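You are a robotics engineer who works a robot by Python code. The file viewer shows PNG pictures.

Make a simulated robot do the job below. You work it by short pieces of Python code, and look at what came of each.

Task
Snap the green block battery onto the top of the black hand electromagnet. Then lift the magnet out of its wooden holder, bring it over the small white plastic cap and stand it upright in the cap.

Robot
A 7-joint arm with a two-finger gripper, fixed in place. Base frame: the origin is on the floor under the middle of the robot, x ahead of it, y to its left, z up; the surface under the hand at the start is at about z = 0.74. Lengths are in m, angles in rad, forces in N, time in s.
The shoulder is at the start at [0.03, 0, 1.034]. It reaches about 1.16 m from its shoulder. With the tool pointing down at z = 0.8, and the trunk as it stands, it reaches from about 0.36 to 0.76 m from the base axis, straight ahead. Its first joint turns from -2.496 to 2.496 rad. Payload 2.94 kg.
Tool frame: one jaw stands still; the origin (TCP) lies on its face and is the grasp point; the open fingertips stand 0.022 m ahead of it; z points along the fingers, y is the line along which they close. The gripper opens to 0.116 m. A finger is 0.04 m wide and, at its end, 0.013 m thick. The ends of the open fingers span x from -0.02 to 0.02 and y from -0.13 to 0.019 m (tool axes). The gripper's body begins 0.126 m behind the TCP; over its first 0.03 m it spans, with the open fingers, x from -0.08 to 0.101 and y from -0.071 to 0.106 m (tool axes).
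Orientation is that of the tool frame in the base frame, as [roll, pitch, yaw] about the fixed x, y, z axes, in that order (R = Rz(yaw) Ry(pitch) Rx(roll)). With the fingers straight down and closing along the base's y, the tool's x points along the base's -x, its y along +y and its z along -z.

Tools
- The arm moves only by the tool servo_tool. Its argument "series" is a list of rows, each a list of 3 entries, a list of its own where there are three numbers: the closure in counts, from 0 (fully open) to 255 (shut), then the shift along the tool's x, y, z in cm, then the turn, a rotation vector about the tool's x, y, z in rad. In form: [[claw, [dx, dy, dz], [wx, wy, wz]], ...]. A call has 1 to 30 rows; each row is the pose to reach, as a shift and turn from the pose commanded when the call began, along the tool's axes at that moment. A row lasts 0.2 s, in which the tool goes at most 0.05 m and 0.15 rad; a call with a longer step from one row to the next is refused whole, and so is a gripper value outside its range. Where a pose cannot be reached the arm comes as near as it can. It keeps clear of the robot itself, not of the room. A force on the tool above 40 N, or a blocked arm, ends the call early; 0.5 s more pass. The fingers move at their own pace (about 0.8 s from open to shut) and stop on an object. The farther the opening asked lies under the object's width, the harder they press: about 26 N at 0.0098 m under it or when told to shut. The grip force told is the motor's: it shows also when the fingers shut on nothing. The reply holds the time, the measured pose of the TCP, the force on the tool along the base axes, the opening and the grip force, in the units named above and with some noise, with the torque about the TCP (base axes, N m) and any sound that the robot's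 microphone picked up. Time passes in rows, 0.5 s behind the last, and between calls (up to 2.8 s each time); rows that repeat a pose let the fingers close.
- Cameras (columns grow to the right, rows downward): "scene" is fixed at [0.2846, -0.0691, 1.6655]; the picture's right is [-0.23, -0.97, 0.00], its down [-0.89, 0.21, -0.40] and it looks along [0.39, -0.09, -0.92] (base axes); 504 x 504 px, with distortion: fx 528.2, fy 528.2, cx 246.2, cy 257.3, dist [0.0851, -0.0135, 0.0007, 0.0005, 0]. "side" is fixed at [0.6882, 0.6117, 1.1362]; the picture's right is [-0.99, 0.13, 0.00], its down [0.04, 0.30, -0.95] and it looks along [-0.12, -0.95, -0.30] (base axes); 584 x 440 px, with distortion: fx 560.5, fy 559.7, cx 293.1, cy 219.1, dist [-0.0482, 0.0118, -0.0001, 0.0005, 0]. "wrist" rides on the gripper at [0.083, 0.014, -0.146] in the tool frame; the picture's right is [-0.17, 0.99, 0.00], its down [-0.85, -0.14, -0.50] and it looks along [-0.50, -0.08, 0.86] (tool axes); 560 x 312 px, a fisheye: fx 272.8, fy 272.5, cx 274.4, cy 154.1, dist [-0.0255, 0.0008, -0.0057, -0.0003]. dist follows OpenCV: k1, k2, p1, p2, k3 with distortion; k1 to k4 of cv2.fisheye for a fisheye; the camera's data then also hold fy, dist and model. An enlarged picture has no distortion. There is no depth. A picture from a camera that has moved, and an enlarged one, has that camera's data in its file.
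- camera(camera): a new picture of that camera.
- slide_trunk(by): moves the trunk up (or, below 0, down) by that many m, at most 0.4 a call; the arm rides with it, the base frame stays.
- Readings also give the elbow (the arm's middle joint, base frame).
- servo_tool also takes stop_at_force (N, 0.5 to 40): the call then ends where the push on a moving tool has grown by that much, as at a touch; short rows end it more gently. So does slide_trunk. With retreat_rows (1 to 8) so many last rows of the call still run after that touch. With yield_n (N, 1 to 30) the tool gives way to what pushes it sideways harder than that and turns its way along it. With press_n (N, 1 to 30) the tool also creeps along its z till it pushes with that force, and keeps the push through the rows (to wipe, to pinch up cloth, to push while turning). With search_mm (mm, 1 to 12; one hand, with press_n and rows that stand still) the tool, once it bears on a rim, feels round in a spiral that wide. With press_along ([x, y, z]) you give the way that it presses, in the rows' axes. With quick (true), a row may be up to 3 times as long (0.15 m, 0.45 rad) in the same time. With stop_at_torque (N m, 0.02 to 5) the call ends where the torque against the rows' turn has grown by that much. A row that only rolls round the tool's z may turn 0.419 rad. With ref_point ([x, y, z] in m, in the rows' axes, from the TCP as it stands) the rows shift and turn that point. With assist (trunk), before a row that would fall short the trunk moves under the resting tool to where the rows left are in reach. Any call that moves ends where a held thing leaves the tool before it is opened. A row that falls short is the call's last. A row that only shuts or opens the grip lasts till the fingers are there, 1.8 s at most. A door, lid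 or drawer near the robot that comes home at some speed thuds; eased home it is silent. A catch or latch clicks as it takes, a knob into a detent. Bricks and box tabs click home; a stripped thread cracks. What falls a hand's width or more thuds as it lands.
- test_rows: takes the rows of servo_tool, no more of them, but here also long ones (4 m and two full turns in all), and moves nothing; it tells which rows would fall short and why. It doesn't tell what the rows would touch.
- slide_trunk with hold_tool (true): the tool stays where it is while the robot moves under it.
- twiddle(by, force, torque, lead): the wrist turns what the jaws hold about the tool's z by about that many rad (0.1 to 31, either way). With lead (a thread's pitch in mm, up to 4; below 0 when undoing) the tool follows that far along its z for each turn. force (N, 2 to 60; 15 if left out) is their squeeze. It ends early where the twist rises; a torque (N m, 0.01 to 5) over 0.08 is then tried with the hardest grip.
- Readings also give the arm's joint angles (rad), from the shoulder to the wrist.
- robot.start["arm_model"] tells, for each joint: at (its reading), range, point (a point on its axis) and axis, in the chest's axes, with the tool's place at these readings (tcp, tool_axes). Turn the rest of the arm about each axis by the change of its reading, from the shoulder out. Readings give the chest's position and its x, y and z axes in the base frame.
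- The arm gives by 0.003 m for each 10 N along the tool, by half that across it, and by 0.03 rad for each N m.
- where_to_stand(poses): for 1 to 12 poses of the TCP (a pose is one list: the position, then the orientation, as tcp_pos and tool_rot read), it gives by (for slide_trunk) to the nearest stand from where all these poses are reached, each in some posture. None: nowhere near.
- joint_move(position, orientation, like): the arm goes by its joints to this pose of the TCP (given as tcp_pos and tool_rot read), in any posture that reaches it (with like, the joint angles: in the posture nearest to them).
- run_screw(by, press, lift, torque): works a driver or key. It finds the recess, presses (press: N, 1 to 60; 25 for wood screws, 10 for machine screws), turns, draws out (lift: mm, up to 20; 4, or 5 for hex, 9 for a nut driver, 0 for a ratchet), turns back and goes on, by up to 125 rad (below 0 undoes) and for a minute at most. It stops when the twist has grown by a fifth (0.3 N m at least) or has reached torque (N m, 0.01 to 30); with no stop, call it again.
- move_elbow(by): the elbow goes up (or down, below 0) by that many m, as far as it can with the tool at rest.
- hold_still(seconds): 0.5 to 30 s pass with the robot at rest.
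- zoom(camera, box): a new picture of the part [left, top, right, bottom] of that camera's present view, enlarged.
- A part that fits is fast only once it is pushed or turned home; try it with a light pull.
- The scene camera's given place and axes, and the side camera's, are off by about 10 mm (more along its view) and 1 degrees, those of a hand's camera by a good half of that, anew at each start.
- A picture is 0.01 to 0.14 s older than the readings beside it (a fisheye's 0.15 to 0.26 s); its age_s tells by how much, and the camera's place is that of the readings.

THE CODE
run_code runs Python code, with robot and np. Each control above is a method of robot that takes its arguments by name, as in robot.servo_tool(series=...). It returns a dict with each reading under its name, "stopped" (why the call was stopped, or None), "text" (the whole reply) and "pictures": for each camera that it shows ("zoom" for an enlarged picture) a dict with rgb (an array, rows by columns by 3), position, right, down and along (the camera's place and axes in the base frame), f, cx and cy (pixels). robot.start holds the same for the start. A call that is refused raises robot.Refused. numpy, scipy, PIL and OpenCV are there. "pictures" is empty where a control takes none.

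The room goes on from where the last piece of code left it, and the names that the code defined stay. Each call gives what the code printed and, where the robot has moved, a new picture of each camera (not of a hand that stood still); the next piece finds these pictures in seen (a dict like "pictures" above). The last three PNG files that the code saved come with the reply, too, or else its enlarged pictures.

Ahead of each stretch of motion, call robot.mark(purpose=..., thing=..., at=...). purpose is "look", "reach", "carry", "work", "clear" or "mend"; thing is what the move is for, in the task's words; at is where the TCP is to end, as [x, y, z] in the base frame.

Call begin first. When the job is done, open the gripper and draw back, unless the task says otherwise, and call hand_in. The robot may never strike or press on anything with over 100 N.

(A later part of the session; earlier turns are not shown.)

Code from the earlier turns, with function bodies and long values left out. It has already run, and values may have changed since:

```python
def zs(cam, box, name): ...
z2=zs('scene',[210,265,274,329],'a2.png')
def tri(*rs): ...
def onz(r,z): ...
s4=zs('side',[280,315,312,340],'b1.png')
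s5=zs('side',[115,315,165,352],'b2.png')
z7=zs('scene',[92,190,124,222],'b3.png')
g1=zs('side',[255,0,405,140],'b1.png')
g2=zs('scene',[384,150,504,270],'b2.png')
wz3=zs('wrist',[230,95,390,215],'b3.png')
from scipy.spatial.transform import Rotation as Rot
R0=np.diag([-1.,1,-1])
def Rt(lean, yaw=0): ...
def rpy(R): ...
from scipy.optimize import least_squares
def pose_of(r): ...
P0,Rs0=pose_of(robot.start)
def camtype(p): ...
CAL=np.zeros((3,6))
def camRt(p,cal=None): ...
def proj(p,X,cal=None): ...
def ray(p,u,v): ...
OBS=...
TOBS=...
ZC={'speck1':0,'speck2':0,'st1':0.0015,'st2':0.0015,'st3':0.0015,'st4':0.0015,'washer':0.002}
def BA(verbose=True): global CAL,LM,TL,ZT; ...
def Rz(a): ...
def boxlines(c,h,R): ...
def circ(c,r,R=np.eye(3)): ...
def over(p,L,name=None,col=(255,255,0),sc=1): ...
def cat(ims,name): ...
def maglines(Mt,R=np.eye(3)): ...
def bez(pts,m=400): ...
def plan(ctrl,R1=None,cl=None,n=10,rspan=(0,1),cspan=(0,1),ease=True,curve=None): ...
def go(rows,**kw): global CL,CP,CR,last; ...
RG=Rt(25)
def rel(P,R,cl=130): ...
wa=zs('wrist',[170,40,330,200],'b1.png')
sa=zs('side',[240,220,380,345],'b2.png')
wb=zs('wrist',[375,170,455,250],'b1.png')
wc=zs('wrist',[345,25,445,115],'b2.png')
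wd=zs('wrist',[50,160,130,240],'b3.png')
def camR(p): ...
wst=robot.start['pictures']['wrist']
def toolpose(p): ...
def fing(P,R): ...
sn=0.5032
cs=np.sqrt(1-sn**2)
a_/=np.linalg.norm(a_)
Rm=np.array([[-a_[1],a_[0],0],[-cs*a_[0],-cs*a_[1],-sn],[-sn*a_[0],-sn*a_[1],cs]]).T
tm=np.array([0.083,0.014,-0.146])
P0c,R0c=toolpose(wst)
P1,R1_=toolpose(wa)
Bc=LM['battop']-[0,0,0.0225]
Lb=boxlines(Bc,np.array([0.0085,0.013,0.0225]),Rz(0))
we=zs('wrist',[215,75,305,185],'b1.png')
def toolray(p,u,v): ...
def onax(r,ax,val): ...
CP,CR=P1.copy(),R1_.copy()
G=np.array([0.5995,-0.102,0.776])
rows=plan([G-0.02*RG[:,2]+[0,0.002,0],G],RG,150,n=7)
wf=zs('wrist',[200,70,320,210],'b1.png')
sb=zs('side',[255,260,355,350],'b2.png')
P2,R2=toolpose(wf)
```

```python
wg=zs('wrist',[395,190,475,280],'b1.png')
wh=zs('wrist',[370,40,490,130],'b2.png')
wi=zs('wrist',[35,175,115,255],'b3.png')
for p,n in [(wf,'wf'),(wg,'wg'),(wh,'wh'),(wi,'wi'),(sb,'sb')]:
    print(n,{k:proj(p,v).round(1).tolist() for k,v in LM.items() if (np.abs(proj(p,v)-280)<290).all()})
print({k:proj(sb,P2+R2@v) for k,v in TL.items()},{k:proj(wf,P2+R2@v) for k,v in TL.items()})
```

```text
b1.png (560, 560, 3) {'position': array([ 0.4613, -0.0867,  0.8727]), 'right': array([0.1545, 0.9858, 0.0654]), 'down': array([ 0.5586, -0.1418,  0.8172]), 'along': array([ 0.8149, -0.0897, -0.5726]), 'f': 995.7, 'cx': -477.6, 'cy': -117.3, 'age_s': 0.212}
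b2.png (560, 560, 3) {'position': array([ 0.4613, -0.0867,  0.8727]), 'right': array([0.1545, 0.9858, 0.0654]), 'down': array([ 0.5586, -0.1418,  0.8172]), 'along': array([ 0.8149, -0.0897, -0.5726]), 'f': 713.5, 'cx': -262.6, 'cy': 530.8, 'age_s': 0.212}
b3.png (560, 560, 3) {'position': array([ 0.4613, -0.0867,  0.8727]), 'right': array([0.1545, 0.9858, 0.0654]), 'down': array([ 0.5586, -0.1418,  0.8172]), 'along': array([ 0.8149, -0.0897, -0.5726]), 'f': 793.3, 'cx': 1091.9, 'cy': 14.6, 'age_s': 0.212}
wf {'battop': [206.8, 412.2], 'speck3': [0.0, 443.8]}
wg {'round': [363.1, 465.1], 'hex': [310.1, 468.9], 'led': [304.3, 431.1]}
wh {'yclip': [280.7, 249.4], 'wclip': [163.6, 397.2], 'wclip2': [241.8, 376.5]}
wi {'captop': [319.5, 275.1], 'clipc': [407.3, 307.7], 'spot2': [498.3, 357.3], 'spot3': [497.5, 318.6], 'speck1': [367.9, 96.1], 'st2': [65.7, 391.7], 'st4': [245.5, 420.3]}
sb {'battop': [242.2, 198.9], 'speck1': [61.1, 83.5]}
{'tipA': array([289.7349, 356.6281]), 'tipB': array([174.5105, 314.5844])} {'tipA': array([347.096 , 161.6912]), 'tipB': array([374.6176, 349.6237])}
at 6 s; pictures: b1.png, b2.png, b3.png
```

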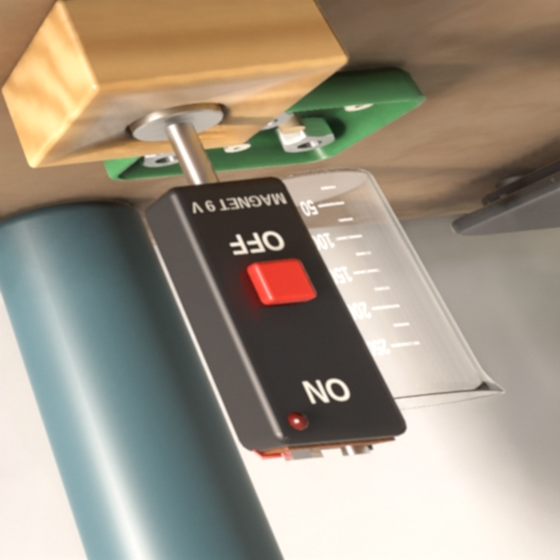

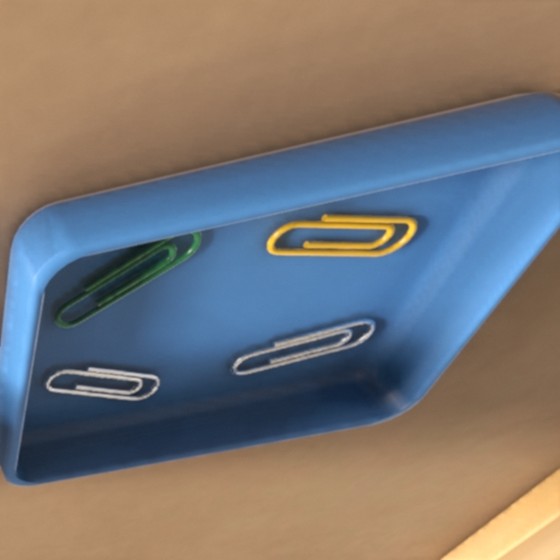

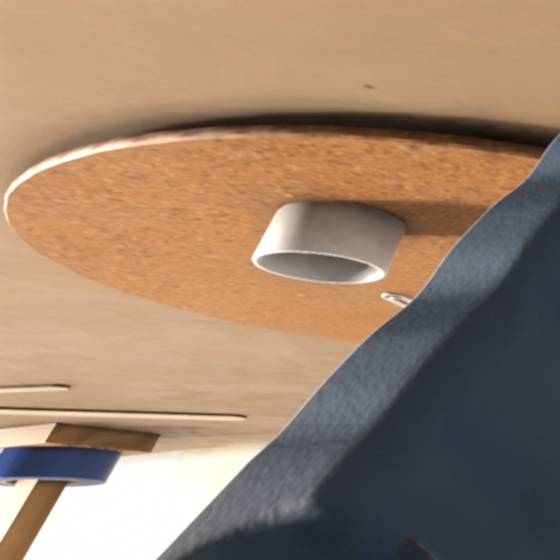

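```python
from scipy.sparse import lil_matrix
def vkey(p): return tuple(np.round(p['position'],4))
VE={}   # view -> 6 errors (base translation, base rotvec) of the tool pose
VP={}
def addview(p):
    k=vkey(p)
    if k not in VE: VE[k]=np.zeros(6);VP[k]=toolpose(p)
    return k
def tpose(p,ve=None):
    k=addview(p);e=(VE if ve is None else ve)[k];P,R=VP[k]
    return P+e[:3],Rot.from_rotvec(e[3:]).as_matrix()@R
def camRt(p,cal=None,ve=None):
    cal=CAL if cal is None else cal
    ct=p.setdefault('ct',camtype(p)) if 'ct' not in p else p['ct'];c=cal[ct]
    if ct==2:
        P,Rr=tpose(p,ve);R=Rr@Rm;t=P+Rr@tm
    else: R=camR(p);t=np.array(p['position'])
    return R@Rot.from_rotvec(c[3:]).as_matrix(), t+R@c[:3]
def toolray(p,u,v):
    P,R=tpose(p);o,d=ray(p,u,v);return R.T@(o-P),R.T@d
TOBS['tipA']=([0.0185,0.012,0.022],[0.002,0.002,0.001],[(g1,290,405,wst),(g2,280,482,wst),(wz3,156,123,wst),(sa,338,271,wa),(wa,377,259,wa),(sb,286,354,wf)])
TOBS['tipB']=([-0.0185,0.012,0.022],[0.002,0.002,0.001],[(g1,229,405,wst),(sa,254,240,wa),(sb,174,313,wf)])
TOBS['pad']=([0.0185,0.0,0.022],[0.002,0.0007,0.001],[(we,296,192,we)])
OBS['battop'].append((wf,203,391))
OBS['led'].append((wg,298,422));OBS['round'].append((wg,358,454));OBS['hex'].append((wg,304,459))
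OBS['yclip'].append((wh,270,242));OBS['wclip'].append((wh,156,386));OBS['wclip2'].append((wh,234,368))
OBS['captop'].append((wi,319.5,267.5));OBS['speck1'].append((wi,369,86));OBS['st4'].append((wi,246,418));OBS['st2'].append((wi,69,388))
OBS['lab1']=[(we,106,205),(wf,111,311),(z2,307,255)]
OBS['lab2']=[(we,254,182),(wf,262,291),(z2,205,279)]
OBS['lab3']=[(we,105,259),(wf,109,373),(z2,306,239)]
OBS['lab4']=[(we,256,237),(wf,264,353),(z2,202,263)]
def BA(verbose=True):
    global CAL,LM,ZT,TL
    names=list(OBS);tn=list(TOBS)
    pics=[o[0] for n in names for o in OBS[n]]+[o[0] for n in tn for o in TOBS[n][2]]+[o[3] for n in tn for o in TOBS[n][2]]
    for p in pics:
        p['ct']=camtype(p);p['vk']=addview(p) if p['ct']==2 else p['ct']
    rep={p['vk']:p for p in pics};vk=[k for k in rep if isinstance(k,tuple)]
    X0=np.array([LM[n] if n in LM else tri(*[ray(*o) for o in OBS[n]])[0] for n in names])
    T0=np.array([TOBS[n][0] for n in tn]);a=19+6*len(vk);b=a+3*len(names)
    x0=np.r_[CAL.ravel(),0.74,np.concatenate([VE[k] for k in vk]),X0.ravel(),T0.ravel()]
    def f(x,show=False):
        cal=x[:18].reshape(3,6);zt=x[18];V=x[19:a].reshape(-1,6);X=x[a:b].reshape(-1,3);T=x[b:].reshape(-1,3)
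        ve=dict(zip(vk,V));cache={k:camRt(p,cal,ve) for k,p in rep.items()};tp={k:tpose(rep[k],ve) for k in vk}
        def pj(p,Y):
            R,t=cache[p['vk']];q=(Y-t)@R
            return np.array([p['cx']+p['f']*q[0]/q[2],p['cy']+p['f']*q[1]/q[2]])
        r=[(cal/np.array([[.007,.007,.012,.012,.012,.012]]*2+[[.004,.004,.006,.007,.007,.007]])).ravel(),[(zt-0.74)/0.004],(V/([0.0012]*3+[0.003]*3)).ravel()]
        for n,Y in zip(names,X):
            e=[]
            for p,u,v in OBS[n]:
                s=np.hypot(1.0,p['f']*(0.0002 if p['ct']<2 else 0.001))
                d=pj(p,Y)-[u,v];r.append(d/s)
                if show: e.append(np.round(d,1).tolist())
            if n in ZC: r.append([(Y[2]-zt-ZC[n])/0.0007])
            if show: print(n,Y,e)
        for n,Y in zip(tn,T):
            r.append((Y-TOBS[n][0])/TOBS[n][1]);e=[]
            for p,u,v,w in TOBS[n][2]:
                s=np.hypot(1.5,p['f']*0.0004);P,R=tp[w['vk']]
                d=pj(p,P+R@Y)-[u,v];r.append(d/s)
                if show: e.append(np.round(d,1).tolist())
            if show: print(n,Y,e)
        return np.concatenate(r)
    s=least_squares(f,x0,loss='soft_l1',x_scale=0.01,max_nfev=40)
    x=s.x;CAL=x[:18].reshape(3,6);ZT=x[18];VE.update(dict(zip(vk,x[19:a].reshape(-1,6))))
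    LM=dict(zip(names,x[a:b].reshape(-1,3)));TL=dict(zip(tn,x[b:].reshape(-1,3)))
    if verbose: f(x,True)
    print(CAL,ZT,'cost',s.cost);print(x[19:a].reshape(-1,6))
    for n in ['round','hex','battop','captop']: print(n,LM[n])
BA()
P2,R2=tpose(wf);print(P2,Rot.from_matrix(R2@RG.T).as_rotvec(),'bat rel',LM['battop']-P2)
Bc=LM['battop']-[0,0,0.0215]
Lb=boxlines(Bc,np.array([0.0085,0.013,0.0215]),Rz(0))
cat([over(wf,Lb+fing(P2,R2)),over(sb,Lb+fing(P2,R2))],'a1.png')
```

```text
round [0.7909 0.0867 0.8589] [[0.2, 0.4], [-0.4, 0.2], [-0.2, -0.5], [-0.7, -0.3], [0.4, 0.2], [-0.1, 0.5], [-0.6, 1.0]]
hex [0.7909 0.0738 0.8588] [[0.3, 0.1], [-0.6, 0.5], [0.6, -0.3], [0.4, 0.1], [-0.1, -0.6], [0.3, -0.5], [0.3, -0.2]]
led [0.7781 0.0702 0.8512] [[-0.7, -0.0], [-0.2, -0.8], [0.2, -0.6], [0.9, -0.4], [0.1, -0.5], [0.4, -0.9]]
battop [ 0.5997 -0.1192  0.7845] [[0.3, 1.9], [0.3, 2.5], [-0.0, 0.9], [2.0, 1.8], [-1.4, 0.9]]
captop [ 0.7057 -0.3908  0.7654] [[0.3, 0.4], [-0.2, -0.9], [0.4, -0.2], [0.2, -0.4]]
pin [ 0.7912 -0.2852  0.7627] [[-0.1, -0.6], [-0.0, -0.1], [-0.1, -1.1]]
clipc [ 0.7977 -0.4513  0.7473] [[-0.0, -0.3], [0.1, 0.1]]
spot1 [ 0.8238 -0.3836  0.747 ] [[-0.0, -0.3], [0.1, 0.1]]
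spot2 [ 0.8964 -0.4868  0.7468] [[0.0, 0.0], [-0.0, -0.0]]
spot3 [ 0.8298 -0.4323  0.7466] [[-0.0, -0.1], [0.1, 0.0]]
speck1 [ 0.6405 -0.3211  0.7384] [[0.2, -0.0], [0.2, 0.4], [0.3, -0.8], [-0.3, 0.4]]
speck2 [ 0.6053 -0.4657  0.7384] [[-0.2, -0.1], [-0.2, -0.2]]
yclip [0.5722 0.0238 0.7425] [[-0.0, -2.3], [-1.7, -0.6], [1.1, 0.1], [-0.3, -1.7], [0.2, -1.5]]
wclip [0.6125 0.0132 0.7426] [[-1.0, 1.6], [3.1, 0.5], [-2.5, 1.8], [-1.1, 2.5], [0.3, 0.9]]
wclip2 [0.6094 0.031  0.7429] [[-0.7, -0.9], [0.0, -0.3], [0.2, -0.6], [-0.4, -0.2], [-0.1, -0.5]]
st1 [ 0.8574 -0.8777  0.7399] [[-0.4, -0.6], [0.1, -1.0]]
st2 [ 0.8925 -0.7692  0.74  ] [[0.1, 0.7], [0.3, 1.5], [-0.4, -0.4]]
st3 [ 0.9019 -0.8879  0.7398] [[-0.4, -0.8], [0.1, -1.1]]
st4 [ 1.0111 -0.784   0.7398] [[0.2, 1.0], [0.3, 1.5], [-0.4, 0.1], [-0.0, 0.1]]
washer [0.551  0.2114 0.7404] [[0.0, 0.2], [0.0, 0.6]]
nut [0.4906 0.1517 0.7462] [[0.1, 0.2], [0.1, 0.6]]
speck3 [ 0.6752 -0.1918  0.7388] [[-0.1, 0.5], [0.2, 0.2]]
lab1 [ 0.5914 -0.1317  0.7726] [[-0.1, -0.8], [0.6, 0.5], [0.7, 0.0]]
lab2 [ 0.591  -0.1075  0.7732] [[-0.3, 0.1], [-0.2, -0.1], [-0.5, 0.0]]
lab3 [ 0.5912 -0.1313  0.7845] [[0.2, -0.5], [-0.1, 0.3], [-0.0, -0.1]]
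lab4 [ 0.5908 -0.1073  0.7851] [[0.4, -0.4], [0.2, 0.2], [0.7, -0.1]]
tipA [0.0188 0.0093 0.0222] [[0.5, -0.3], [-1.4, -0.4], [-0.6, 0.2], [-1.0, 3.4], [0.4, -0.3], [1.0, -3.6]]
tipB [-0.018   0.0118  0.0214] [[-0.3, 0.4], [0.5, 4.3], [-0.5, -1.4]]
pad [0.0182 0.0001 0.022 ] [[-0.1, -0.0]]
[[-0.0062  0.0012 -0.0056  0.0053 -0.0085  0.0033]
 [-0.0055 -0.0003  0.0021  0.0026 -0.0019  0.0055]
 [ 0.0042  0.0004  0.0058 -0.0004  0.0035 -0.0019]] 0.7383792308976838 cost 32.966816829200965
[[ 0.0006 -0.0003 -0.      0.0022 -0.0029 -0.0002]
 [-0.0004 -0.0001 -0.0011 -0.0012  0.0003 -0.0001]
 [-0.0002  0.0003  0.0016 -0.0007  0.002  -0.    ]]
round [0.7909 0.0867 0.8589]
hex [0.7909 0.0738 0.8588]
battop [ 0.5997 -0.1192  0.7845]
captop [ 0.7057 -0.3908  0.7654]
[ 0.598  -0.1014  0.7772] [-0.0057  0.0015 -0.0039] bat rel [ 0.0017 -0.0178  0.0073]
at 6 s; pictures: a1.png
```

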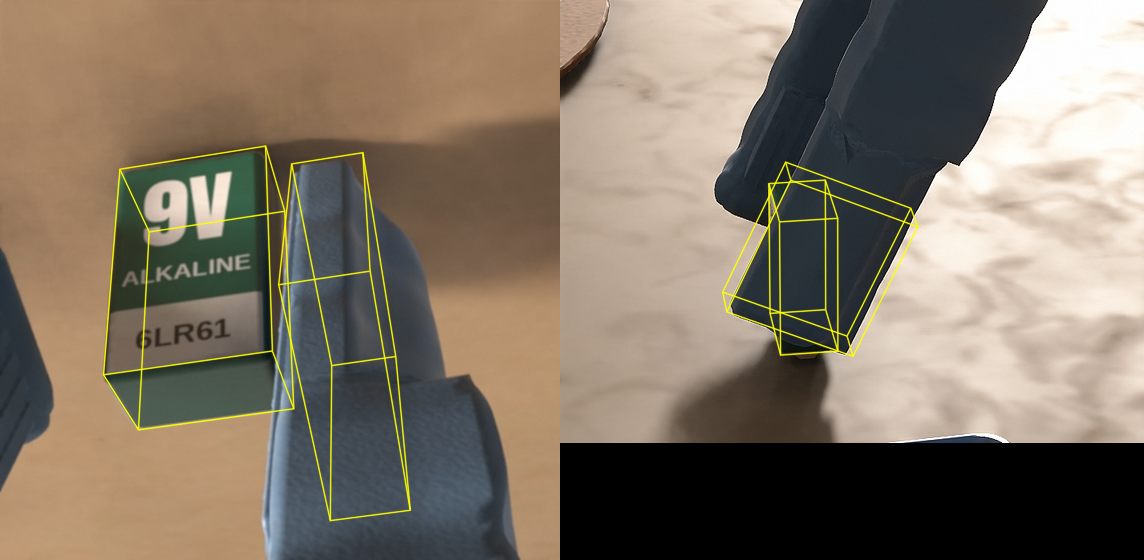

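```python
wj=zs('wrist',[50,100,270,312],'b1.png')
wk=zs('wrist',[120,110,220,230],'b2.png')
```

```text
b1.png (560, 560, 3) {'position': array([ 0.4613, -0.0867,  0.8727]), 'right': array([0.1545, 0.9858, 0.0654]), 'down': array([ 0.5586, -0.1418,  0.8172]), 'along': array([ 0.8149, -0.0897, -0.5726]), 'f': 404.9, 'cx': 566.4, 'cy': 136.0, 'age_s': 0.212}
b2.png (560, 560, 3) {'position': array([ 0.4613, -0.0867,  0.8727]), 'right': array([0.1545, 0.9858, 0.0654]), 'down': array([ 0.5586, -0.1418,  0.8172]), 'along': array([ 0.8149, -0.0897, -0.5726]), 'f': 1092.1, 'cx': 753.4, 'cy': 202.6, 'age_s': 0.212}
at 6 s; pictures: b1.png, b2.png
```

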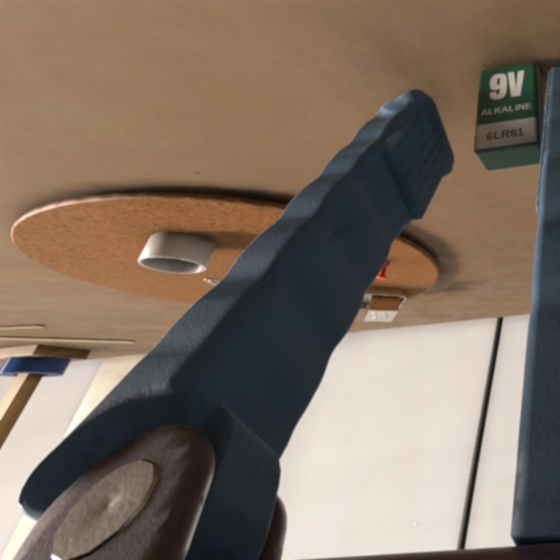

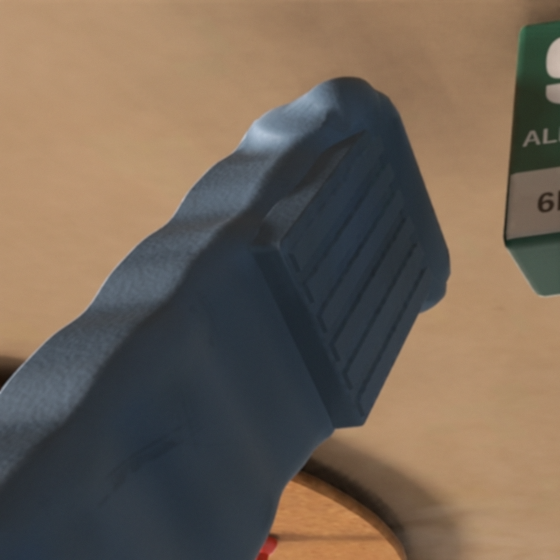

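```python
for w in [0.012,0.014,0.016,0.018]:
    print(w,'near back',onax(toolray(wk,279,243),0,w),'far back',onax(toolray(wk,364,424),0,-w),'near tip',onax(toolray(wk,367,130),0,w),'far tip',onax(toolray(wk,428,285),0,-w))
print('tip',onax(toolray(wk,388,97),0,0.016),onax(toolray(wk,450,265),0,-0.016))
print('hinge',onax(toolray(wj,104,510),0,0.02),onax(toolray(wj,104,510),0,0.025))
```

```text
0.012 near back [ 0.012  -0.0578 -0.0171] far back [-0.012  -0.0511 -0.0276] near tip [ 0.012  -0.0561  0.0163] far tip [-0.012  -0.0508  0.0057]
0.014 near back [ 0.014  -0.0556 -0.0208] far back [-0.014  -0.0526 -0.0251] near tip [ 0.014  -0.0539  0.0116] far tip [-0.014  -0.0523  0.0089]
0.016 near back [ 0.016  -0.0533 -0.0245] far back [-0.016  -0.0541 -0.0226] near tip [ 0.016  -0.0517  0.0069] far tip [-0.016  -0.0538  0.0121]
0.018 near back [ 0.018  -0.0511 -0.0282] far back [-0.018  -0.0556 -0.0201] near tip [ 0.018  -0.0495  0.0022] far tip [-0.018  -0.0553  0.0154]
tip [ 0.016  -0.0519  0.0189] [-0.016  -0.0513  0.0177]
hinge [ 0.02   -0.0545 -0.1196] [ 0.025  -0.0484 -0.1214]
at 6 s; pictures: none, as the robot has not moved
```

```python
G=CP+[0.001,-0.0043,-0.001]
robot.mark(purpose='reach',thing='green block battery',at=G.tolist())
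rows=plan([G],CR,186,n=3)
rows+=[[c,rows[-1][1],rows[-1][2]] for c in (200,255)]
go(rows)
wl=zs('wrist',[200,70,320,210],'b1.png')
sc=zs('side',[255,260,355,350],'b2.png')
P3,R3=toolpose(wl);print(P3,Rot.from_matrix(R3@RG.T).as_rotvec())
```

```text
time: 7.5
tcp_pos: [0.599, -0.1068, 0.7747]
tool_rot: [-3.135, 0.44, 3.141]
ft_force: [0.7, 0.5, 1.9]
mean force: [-0.18, 0.13, 0.93]
ft_torque: [0.02, 0.0, 0.0]
width: 0.0254
grasp_force: 24.9
joint angles: [0.18, 0.332, 0.11, 0.496, -0.147, -0.087, -0.237]
elbow: [0.4191, -0.117, 1.2712]
joints allow a turn about the tool's z of: [4.887, -4.363]
trunk travel left (down, up): [-0.213, 0.277]
chest position: [0.0031, -0.0002, 1.1183]
chest axes: [[1.0, 0.0, -0.0018], [0.0, 1.0, 0.0006], [0.0018, -0.0006, 1.0]]
meas-cmd [-0.0015 -0.0005 -0.0003] [-0.006  -0.0037 -0.0034]
b1.png (560, 560, 3) {'position': array([ 0.462 , -0.0939,  0.871 ]), 'right': array([0.1524, 0.9861, 0.0662]), 'down': array([ 0.5572, -0.1411,  0.8184]), 'along': array([ 0.8163, -0.0879, -0.5709]), 'f': 1031.1, 'cx': 339.5, 'cy': 339.2, 'age_s': 0.212}
b2.png (443, 584, 3) {'position': array([0.6882, 0.6117, 1.1362]), 'right': array([-0.9919,  0.1272,  0.    ]), 'down': array([ 0.0381,  0.2967, -0.9542]), 'along': array([-0.1214, -0.9464, -0.2992]), 'f': 2740.5, 'cx': 233.6, 'cy': -200.5, 'age_s': 0.088}
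[ 0.5992 -0.1086  0.7742] [-0.0046 -0.0027 -0.0019]
at 8 s; pictures: scene, wrist, side, b1.png, b2.png
```

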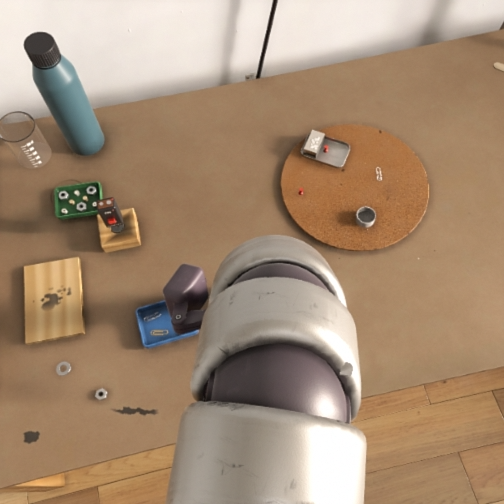

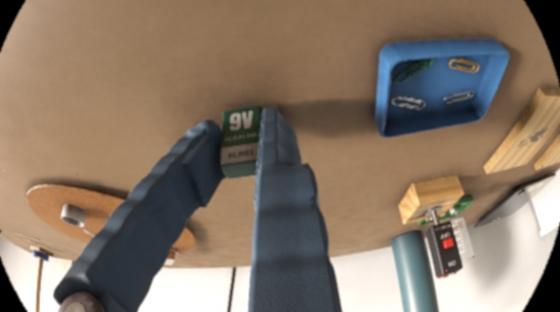

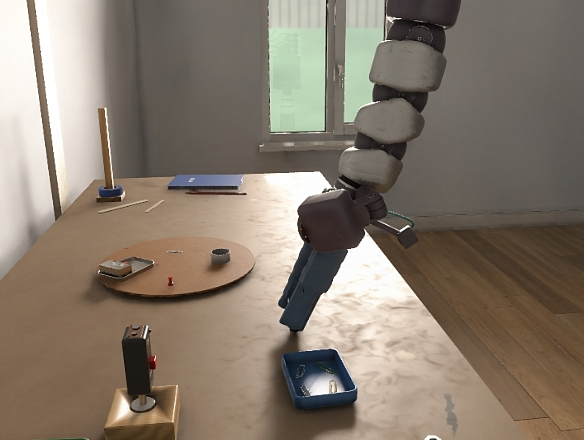

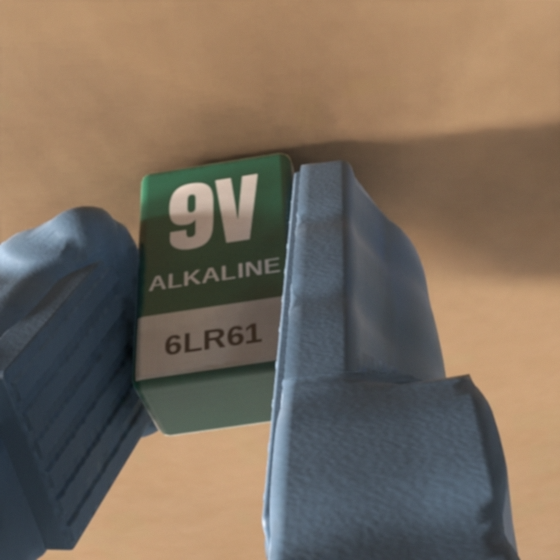

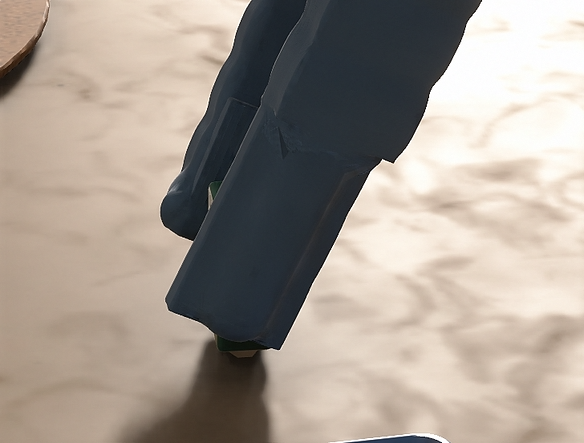

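```python
H=np.array([0.7904,0.0931,0.911])
ctrl=[CP+[0,0,0.14],H+[-0.06,-0.06,0.05],H+[0,0,0.045],H]
c=bez([CP]+ctrl);d=np.linalg.norm(c[:,:2]-H[:2],axis=1);print(c[d<0.07][:,2].min(),c[:,2].max())
rows=plan(ctrl,CR,255,n=16)
print(np.linalg.norm(np.diff([[0,0,0]]+[r[1] for r in rows],axis=0),axis=1).max(),robot.test_rows(series=rows)['text'])
robot.mark(purpose='carry',thing='green block battery',at=[0.7904,0.0931,0.896])
go(rows)
wm=zs('wrist',[195,50,305,180],'b1.png')
sd=zs('side',[90,265,180,365],'b2.png')
zd=zs('scene',[70,170,150,250],'b3.png')
P4,R4=toolpose(wm);print(P4,Rot.from_matrix(R4@RG.T).as_rotvec())
```

```text
0.911 0.9423086752318828
3.6537260611600315 every row is in reach
time: 11.3
tcp_pos: [0.7895, 0.0921, 0.9103]
tool_rot: [-3.135, 0.44, 3.141]
ft_force: [-0.3, -0.5, -0.2]
ft_torque: [-0.01, 0.02, 0.02]
width: 0.0252
grasp_force: 25.1
joint angles: [-0.002, 0.367, -0.12, 0.251, 0.002, 0.199, 0.243]
elbow: [0.474, 0.0678, 1.3176]
joints allow a turn about the tool's z of: [3.142, -3.491]
trunk travel left (down, up): [-0.213, 0.277]
chest position: [0.0032, 0.0009, 1.1184]
chest axes: [[1.0, 0.0, -0.0024], [0.0, 1.0, -0.0004], [0.0024, 0.0004, 1.0]]
meas-cmd [-0.0009 -0.001  -0.0007] [-0.006  -0.0037 -0.0034]
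b1.png (560, 560, 3) {'position': array([0.6537, 0.1065, 1.0064]), 'right': array([0.1537, 0.9859, 0.0664]), 'down': array([ 0.5557, -0.1418,  0.8192]), 'along': array([ 0.8171, -0.0889, -0.5697]), 'f': 1086.8, 'cx': 387.7, 'cy': 453.0, 'age_s': 0.213}
b2.png (443, 584, 3) {'position': array([0.6882, 0.6117, 1.1362]), 'right': array([-0.9919,  0.1272,  0.    ]), 'down': array([ 0.0381,  0.2967, -0.9542]), 'along': array([-0.1214, -0.9464, -0.2992]), 'f': 2445.4, 'cx': 986.8, 'cy': -201.3, 'age_s': 0.089}
b3.png (504, 504, 3) {'position': array([ 0.2846, -0.0691,  1.6655]), 'right': array([-0.2287, -0.9735,  0.    ]), 'down': array([-0.8932,  0.2098, -0.3978]), 'along': array([ 0.3872, -0.091 , -0.9175]), 'f': 3340.2, 'cx': 1107.1, 'cy': 549.8, 'age_s': 0.087}
[0.791  0.0916 0.9098] [-0.0046 -0.0042 -0.0032]
at 11 s; pictures: scene, wrist, side, b1.png, b2.png, b3.png
```

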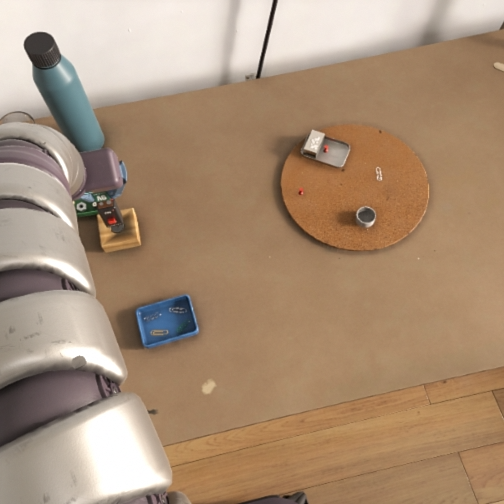

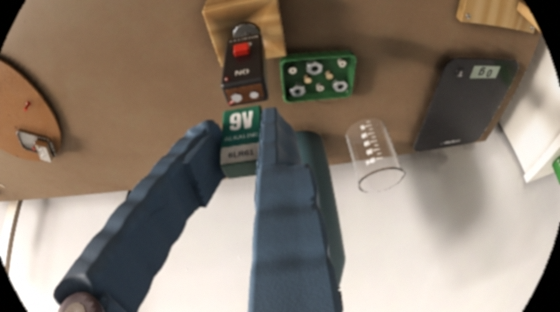

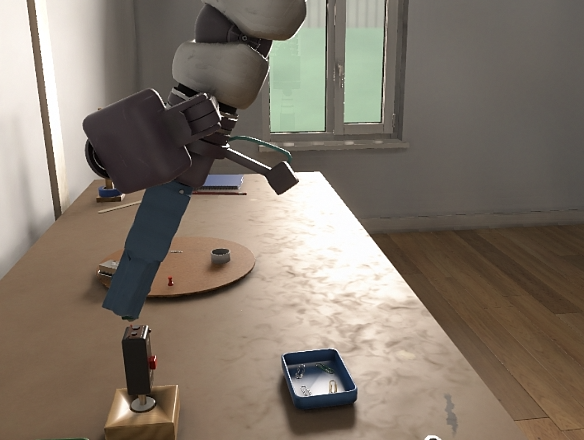

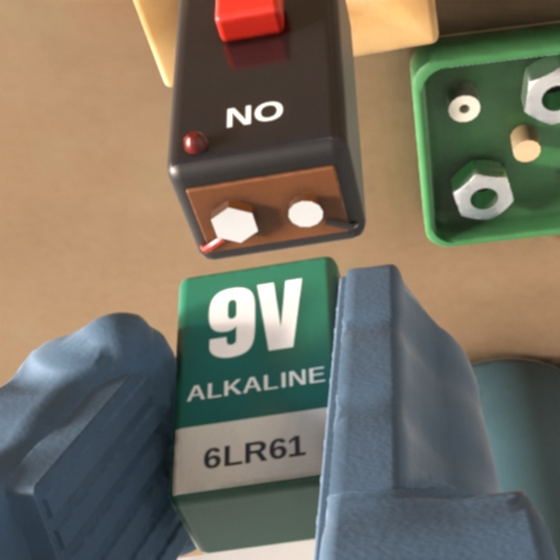

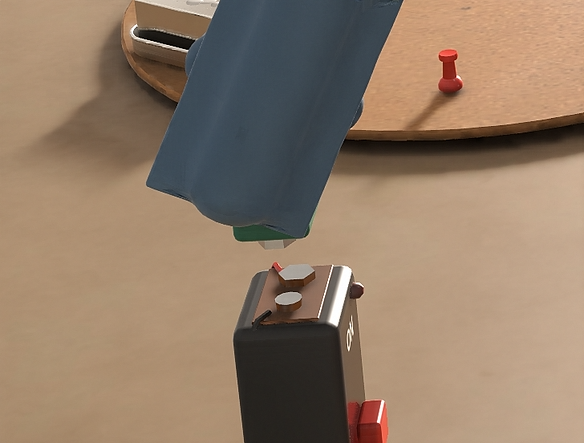

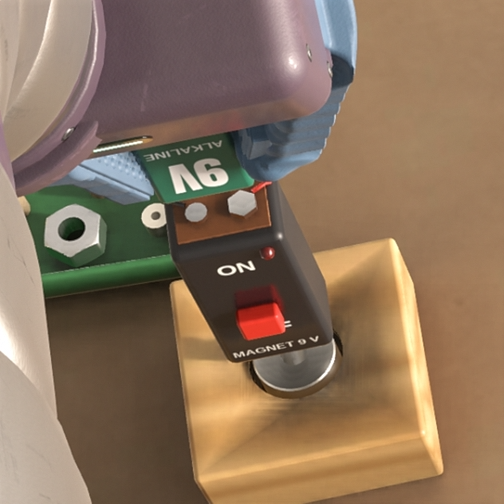

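```python
se=zs('side',[112,308,156,341],'b1.png')
ze=zs('scene',[86,186,122,222],'b2.png')
OBS['round'].append((wm,306,213.5));OBS['hex'].append((wm,234.5,225));OBS['led'].append((wm,195,143))
OBS['plA']=[(z7,333,246),(s5,340,125),(wm,187,190)]
OBS['plB']=[(z7,103,293),(s5,303,264),(wm,333,166)]
TOBS['tipA'][2].append((sd,302,238,wm));TOBS['tipB'][2].append((sd,146,186,wm))
BA(False)
P4,R4=tpose(wm);print(P4,Rot.from_matrix(R4@RG.T).as_rotvec())
Mt=(LM['round']+LM['hex'])/2
def batlines(Tb,R=np.eye(3)):
    # Tb: middle of the terminals' underside
    L=boxlines(Tb+R@[0,0,0.003+0.0215],np.array([0.0085,0.013,0.0215]),R)
    t=np.radians(np.arange(7)*60.)
    for z in (0,): L.append(Tb+(R@np.array([0.0045*np.cos(t),0.00635+0.0045*np.sin(t),0*t+z])).T)
    return L
Tb=P4+[0.0005,-0.0128,-0.037];print(Tb,Mt,Tb-Mt)
L=batlines(Tb)+circ(LM['round'],0.003)+circ(LM['hex'],0.0044)
cat([over(wm,L),over(se,L),over(ze,L)],'a1.png')
over(s4,batlines(LM['battop']-[0,0,0.046]),'a2.png');
```

```text
b1.png (443, 584, 3) {'position': array([0.6882, 0.6117, 1.1362]), 'right': array([-0.9919,  0.1272,  0.    ]), 'down': array([ 0.0381,  0.2967, -0.9542]), 'along': array([-0.1214, -0.9464, -0.2992]), 'f': 7308.7, 'cx': 2380.2, 'cy': -1163.7, 'age_s': 0.089}
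b2.png (504, 504, 3) {'position': array([ 0.2846, -0.0691,  1.6655]), 'right': array([-0.2287, -0.9735,  0.    ]), 'down': array([-0.8932,  0.2098, -0.3978]), 'along': array([ 0.3872, -0.091 , -0.9175]), 'f': 7432.7, 'cx': 2239.5, 'cy': 997.7, 'age_s': 0.087}
[[-0.0064  0.0006 -0.0044  0.0048 -0.0081  0.004 ]
 [-0.0061 -0.0007  0.0034  0.0025 -0.0011  0.0059]
 [ 0.0045  0.0006  0.0058 -0.0006  0.003  -0.0015]] 0.7389266109285905 cost 35.010907907687745
[[ 0.0004 -0.0001 -0.0001  0.0024 -0.0022 -0.0002]
 [-0.0004 -0.0004 -0.0012 -0.0013  0.0004 -0.0004]
 [-0.0002 -0.      0.0016 -0.0007  0.0021 -0.0002]
 [ 0.      0.0005  0.0001 -0.     -0.0003  0.0003]]
round [0.7907 0.0861 0.8593]
hex [0.7907 0.0731 0.8592]
battop [ 0.5996 -0.1193  0.785 ]
captop [ 0.7052 -0.3905  0.7659]
[0.791  0.0921 0.9099] [-0.0046 -0.0045 -0.0029]
[0.7915 0.0793 0.8729] [0.7907 0.0796 0.8592] [ 0.0008 -0.0003  0.0136]
at 11 s; pictures: b2.png, a1.png, a2.png
```

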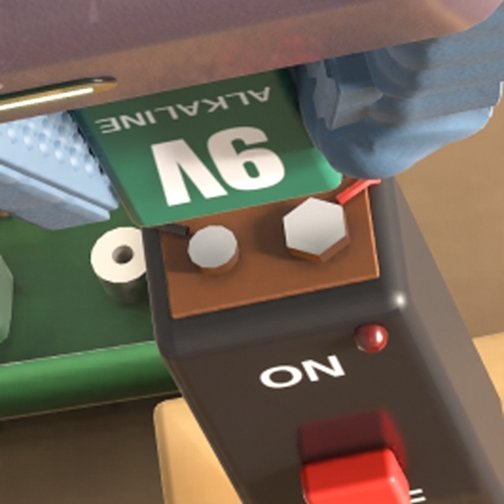

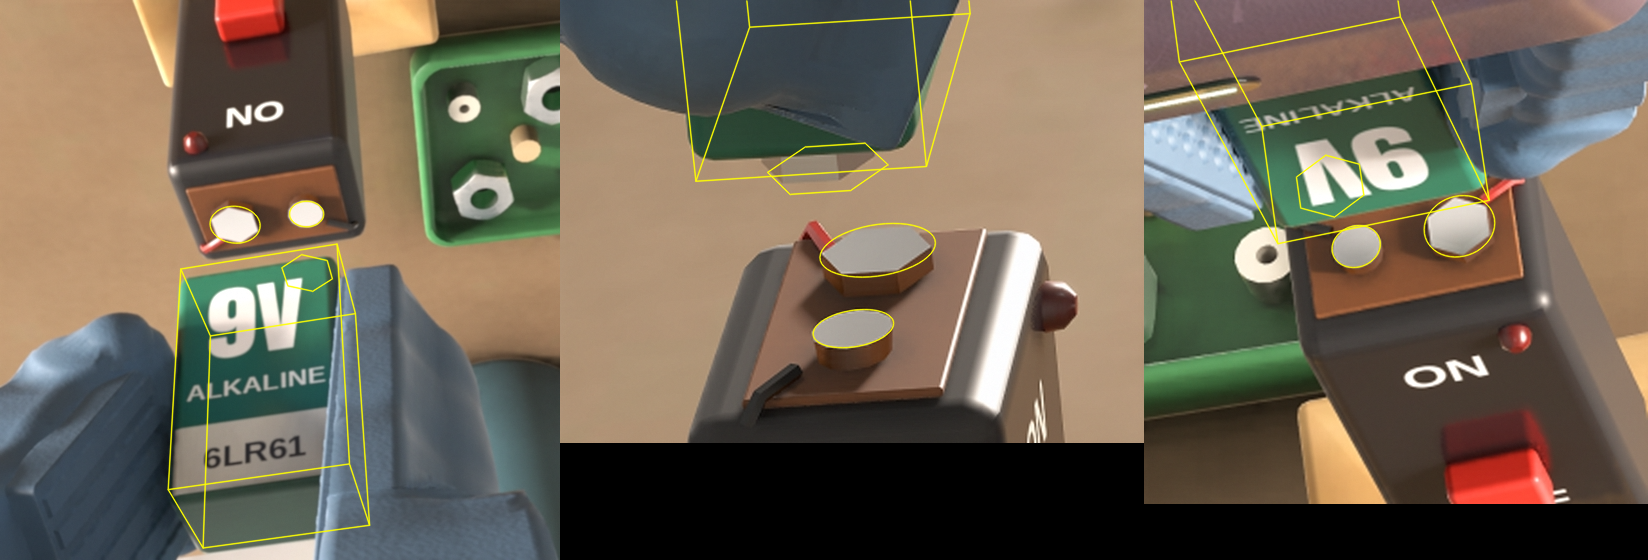

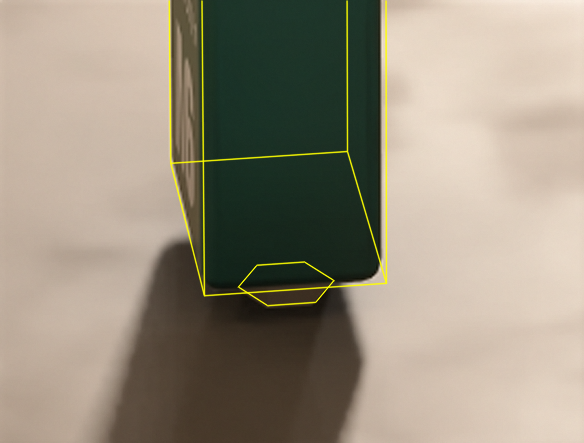

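```python
T=CP+[-0.0015,0.0002,-0.0146]
robot.mark(purpose='carry',thing='green block battery',at=T.tolist())
rows=plan([T+[0,0,0.008],T],CR,255,n=6)
go(rows,stop_at_force=4)
wn=zs('wrist',[195,50,305,180],'b1.png')
sf=zs('side',[112,308,156,341],'b1.png')
zf=zs('scene',[86,186,122,222],'b1.png')
L=batlines(Mt)+circ(LM['round'],0.003)+circ(LM['hex'],0.0044)
cat([over(wn,L),over(sf,L),over(zf,L)],'a1.png')
cat([wn['rgb'],sf['rgb'],zf['rgb']],'b1.png')
print(toolpose(wn)[0])
```

```text
time: 12.8
tcp_pos: [0.7888, 0.0918, 0.8974]
tool_rot: [-3.134, 0.441, 3.14]
ft_force: [-0.8, 1.8, 2.6]
ft_torque: [0.0, -0.01, -0.03]
width: 0.0252
grasp_force: 24.7
joint angles: [0.002, 0.372, -0.126, 0.255, -0.005, 0.19, 0.255]
elbow: [0.4778, 0.0668, 1.3102]
joints allow a turn about the tool's z of: [2.618, -3.491]
trunk travel left (down, up): [-0.213, 0.277]
chest position: [0.0031, 0.0009, 1.1184]
chest axes: [[1.0, 0.0, -0.0023], [0.0, 1.0, -0.0004], [0.0023, 0.0004, 1.0]]
meas-cmd [-0.0001 -0.0015  0.001 ] [-0.0069 -0.0047 -0.0048]
b1.png (560, 560, 3) {'position': array([0.6506, 0.1081, 0.9935]), 'right': array([0.1554, 0.9857, 0.065 ]), 'down': array([ 0.5569, -0.1418,  0.8184]), 'along': array([ 0.816 , -0.0909, -0.571 ]), 'f': 1086.8, 'cx': 387.7, 'cy': 453.0, 'age_s': 0.213}
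b1.png (443, 584, 3) {'position': array([0.6882, 0.6117, 1.1362]), 'right': array([-0.9919,  0.1272,  0.    ]), 'down': array([ 0.0381,  0.2967, -0.9542]), 'along': array([-0.1214, -0.9464, -0.2992]), 'f': 7308.7, 'cx': 2380.2, 'cy': -1163.7, 'age_s': 0.089}
b1.png (504, 504, 3) {'position': array([ 0.2846, -0.0691,  1.6655]), 'right': array([-0.2287, -0.9735,  0.    ]), 'down': array([-0.8932,  0.2098, -0.3978]), 'along': array([ 0.3872, -0.091 , -0.9175]), 'f': 7432.7, 'cx': 2239.5, 'cy': 997.7, 'age_s': 0.088}
[0.7877 0.0929 0.8967]
at 13 s; pictures: scene, wrist, side, a1.png, b1.png
```

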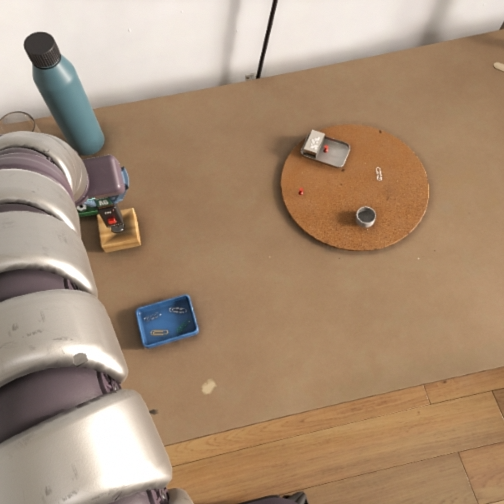

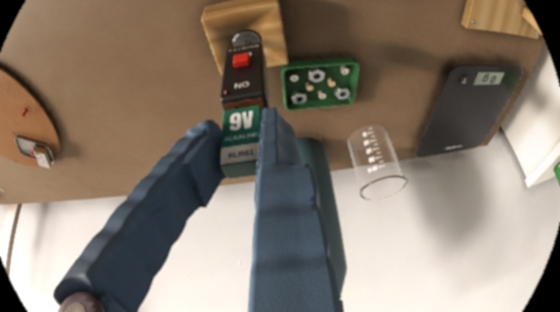

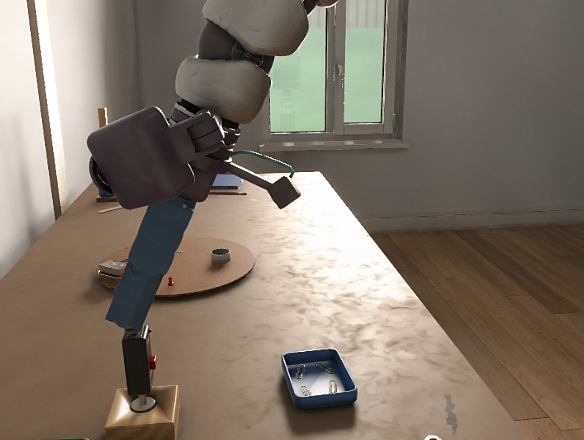

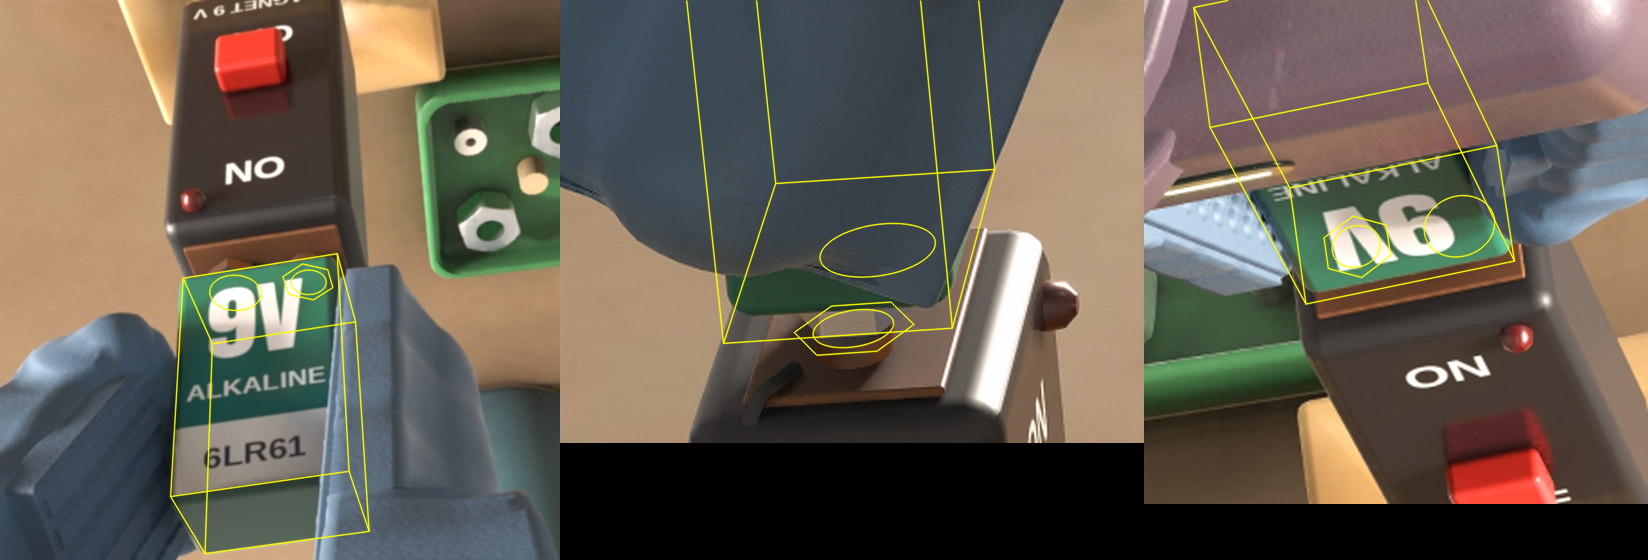

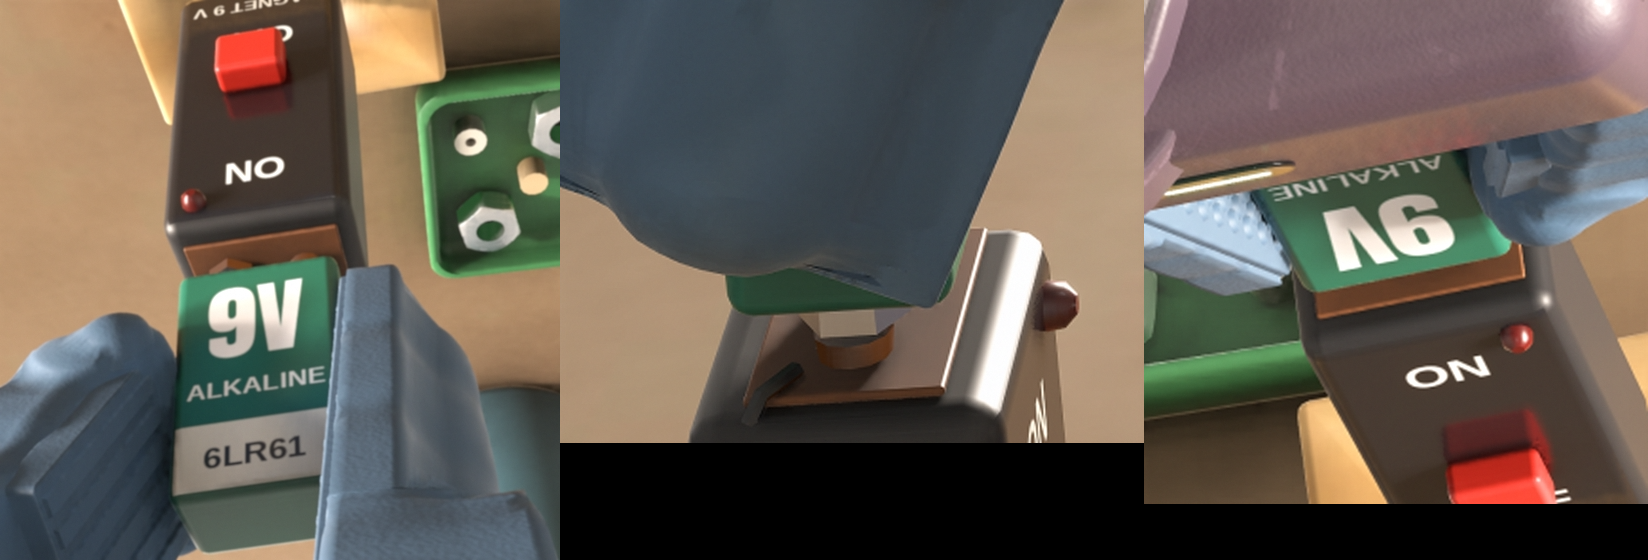

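```python
T0=CP.copy()
T=CP+[0.001,0.0003,-0.0085]
robot.mark(purpose='work',thing='green block battery',at=(CP+[0,0,-0.003]).tolist())
rows=plan([T],CR,255,n=7,ease=False)
go(rows,stop_at_force=24)
def look3(name='b1.png'):
    global wn,sf,zf
    wn=robot.zoom(camera='wrist',box=[195,50,305,180])['pictures']['zoom']
    sf=robot.zoom(camera='side',box=[112,308,156,341])['pictures']['zoom']
    zf=robot.zoom(camera='scene',box=[86,186,122,222])['pictures']['zoom']
    cat([wn['rgb'],sf['rgb'],zf['rgb']],name);print(toolpose(wn)[0])
look3()
```

```text
time: 14.5
tcp_pos: [0.788, 0.0935, 0.8947]
tool_rot: [-3.129, 0.438, 3.141]
ft_force: [-2.1, -1.3, 21.5]
ft_torque: [-0.23, 0.2, -0.02]
width: 0.0252
grasp_force: 24.7
joint angles: [0.003, 0.377, -0.129, 0.248, -0.016, 0.194, 0.269]
elbow: [0.4774, 0.066, 1.3064]
joints allow a turn about the tool's z of: [2.618, -3.491]
trunk travel left (down, up): [-0.213, 0.277]
chest position: [0.0016, 0.0004, 1.1194]
chest axes: [[1.0, -0.0001, -0.0008], [0.0001, 1.0, -0.0001], [0.0008, 0.0001, 1.0]]
heard: snap
meas-cmd [-0.0019 -0.0001  0.0068] [-0.0114 -0.0017 -0.0059]
[0.79   0.0932 0.8947]
at 15 s; pictures: scene, wrist, side, b1.png
```

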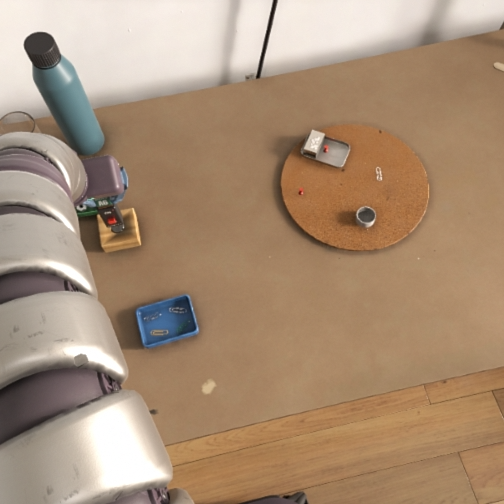

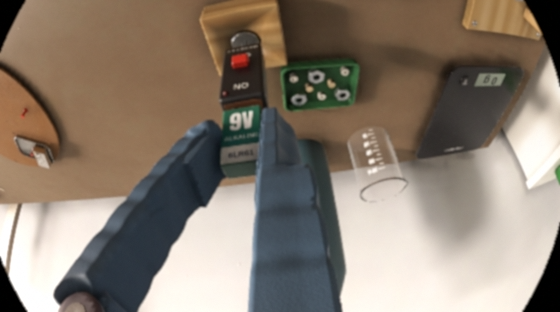

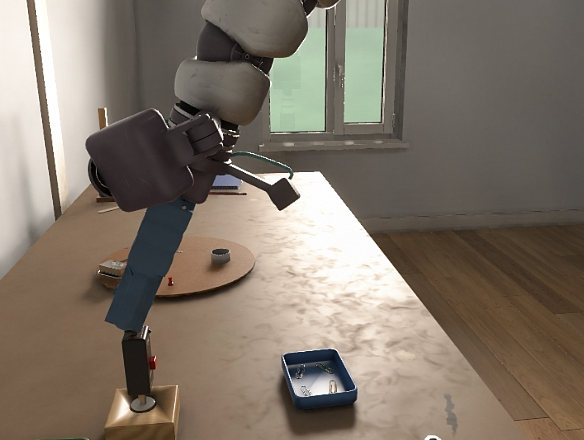

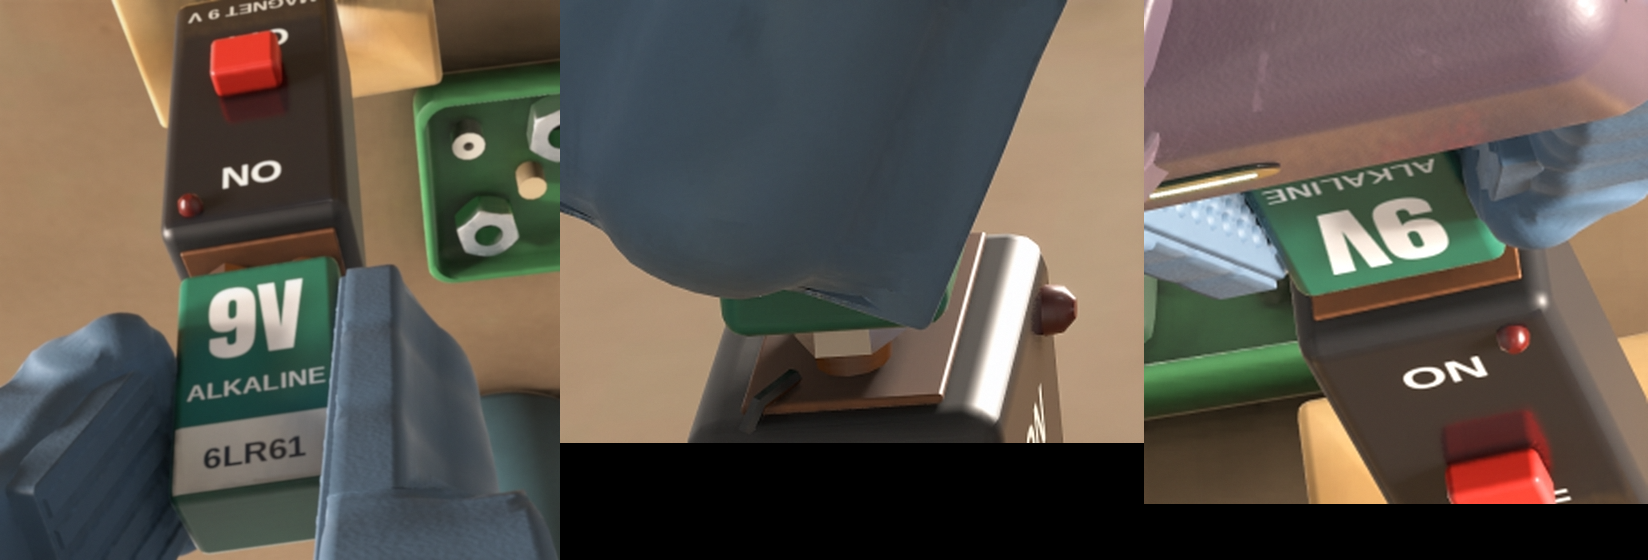

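```python
T=T0+[0,0.0003,0.0025]
robot.mark(purpose='work',thing='green block battery',at=T.tolist())
rows=plan([T],CR,255,n=4)
go(rows)
look3()
```

```text
time: 16.5
tcp_pos: [0.7874, 0.0928, 0.8976]
tool_rot: [-3.136, 0.44, 3.139]
ft_force: [-0.3, -0.1, -0.4]
ft_torque: [0.03, 0.01, -0.01]
width: 0.0252
grasp_force: 24.6
joint angles: [0.0, 0.37, -0.124, 0.255, -0.002, 0.188, 0.251]
elbow: [0.4767, 0.069, 1.309]
joints allow a turn about the tool's z of: [2.618, -3.491]
trunk travel left (down, up): [-0.213, 0.277]
chest position: [0.0026, 0.0002, 1.1192]
chest axes: [[1.0, 0.0, -0.0025], [0.0, 1.0, -0.0003], [0.0025, 0.0003, 1.0]]
meas-cmd [-0.0015 -0.0008 -0.0013] [-0.0051 -0.0037 -0.005 ]
[0.7872 0.0941 0.8969]
at 17 s; pictures: scene, wrist, side, b1.png
```

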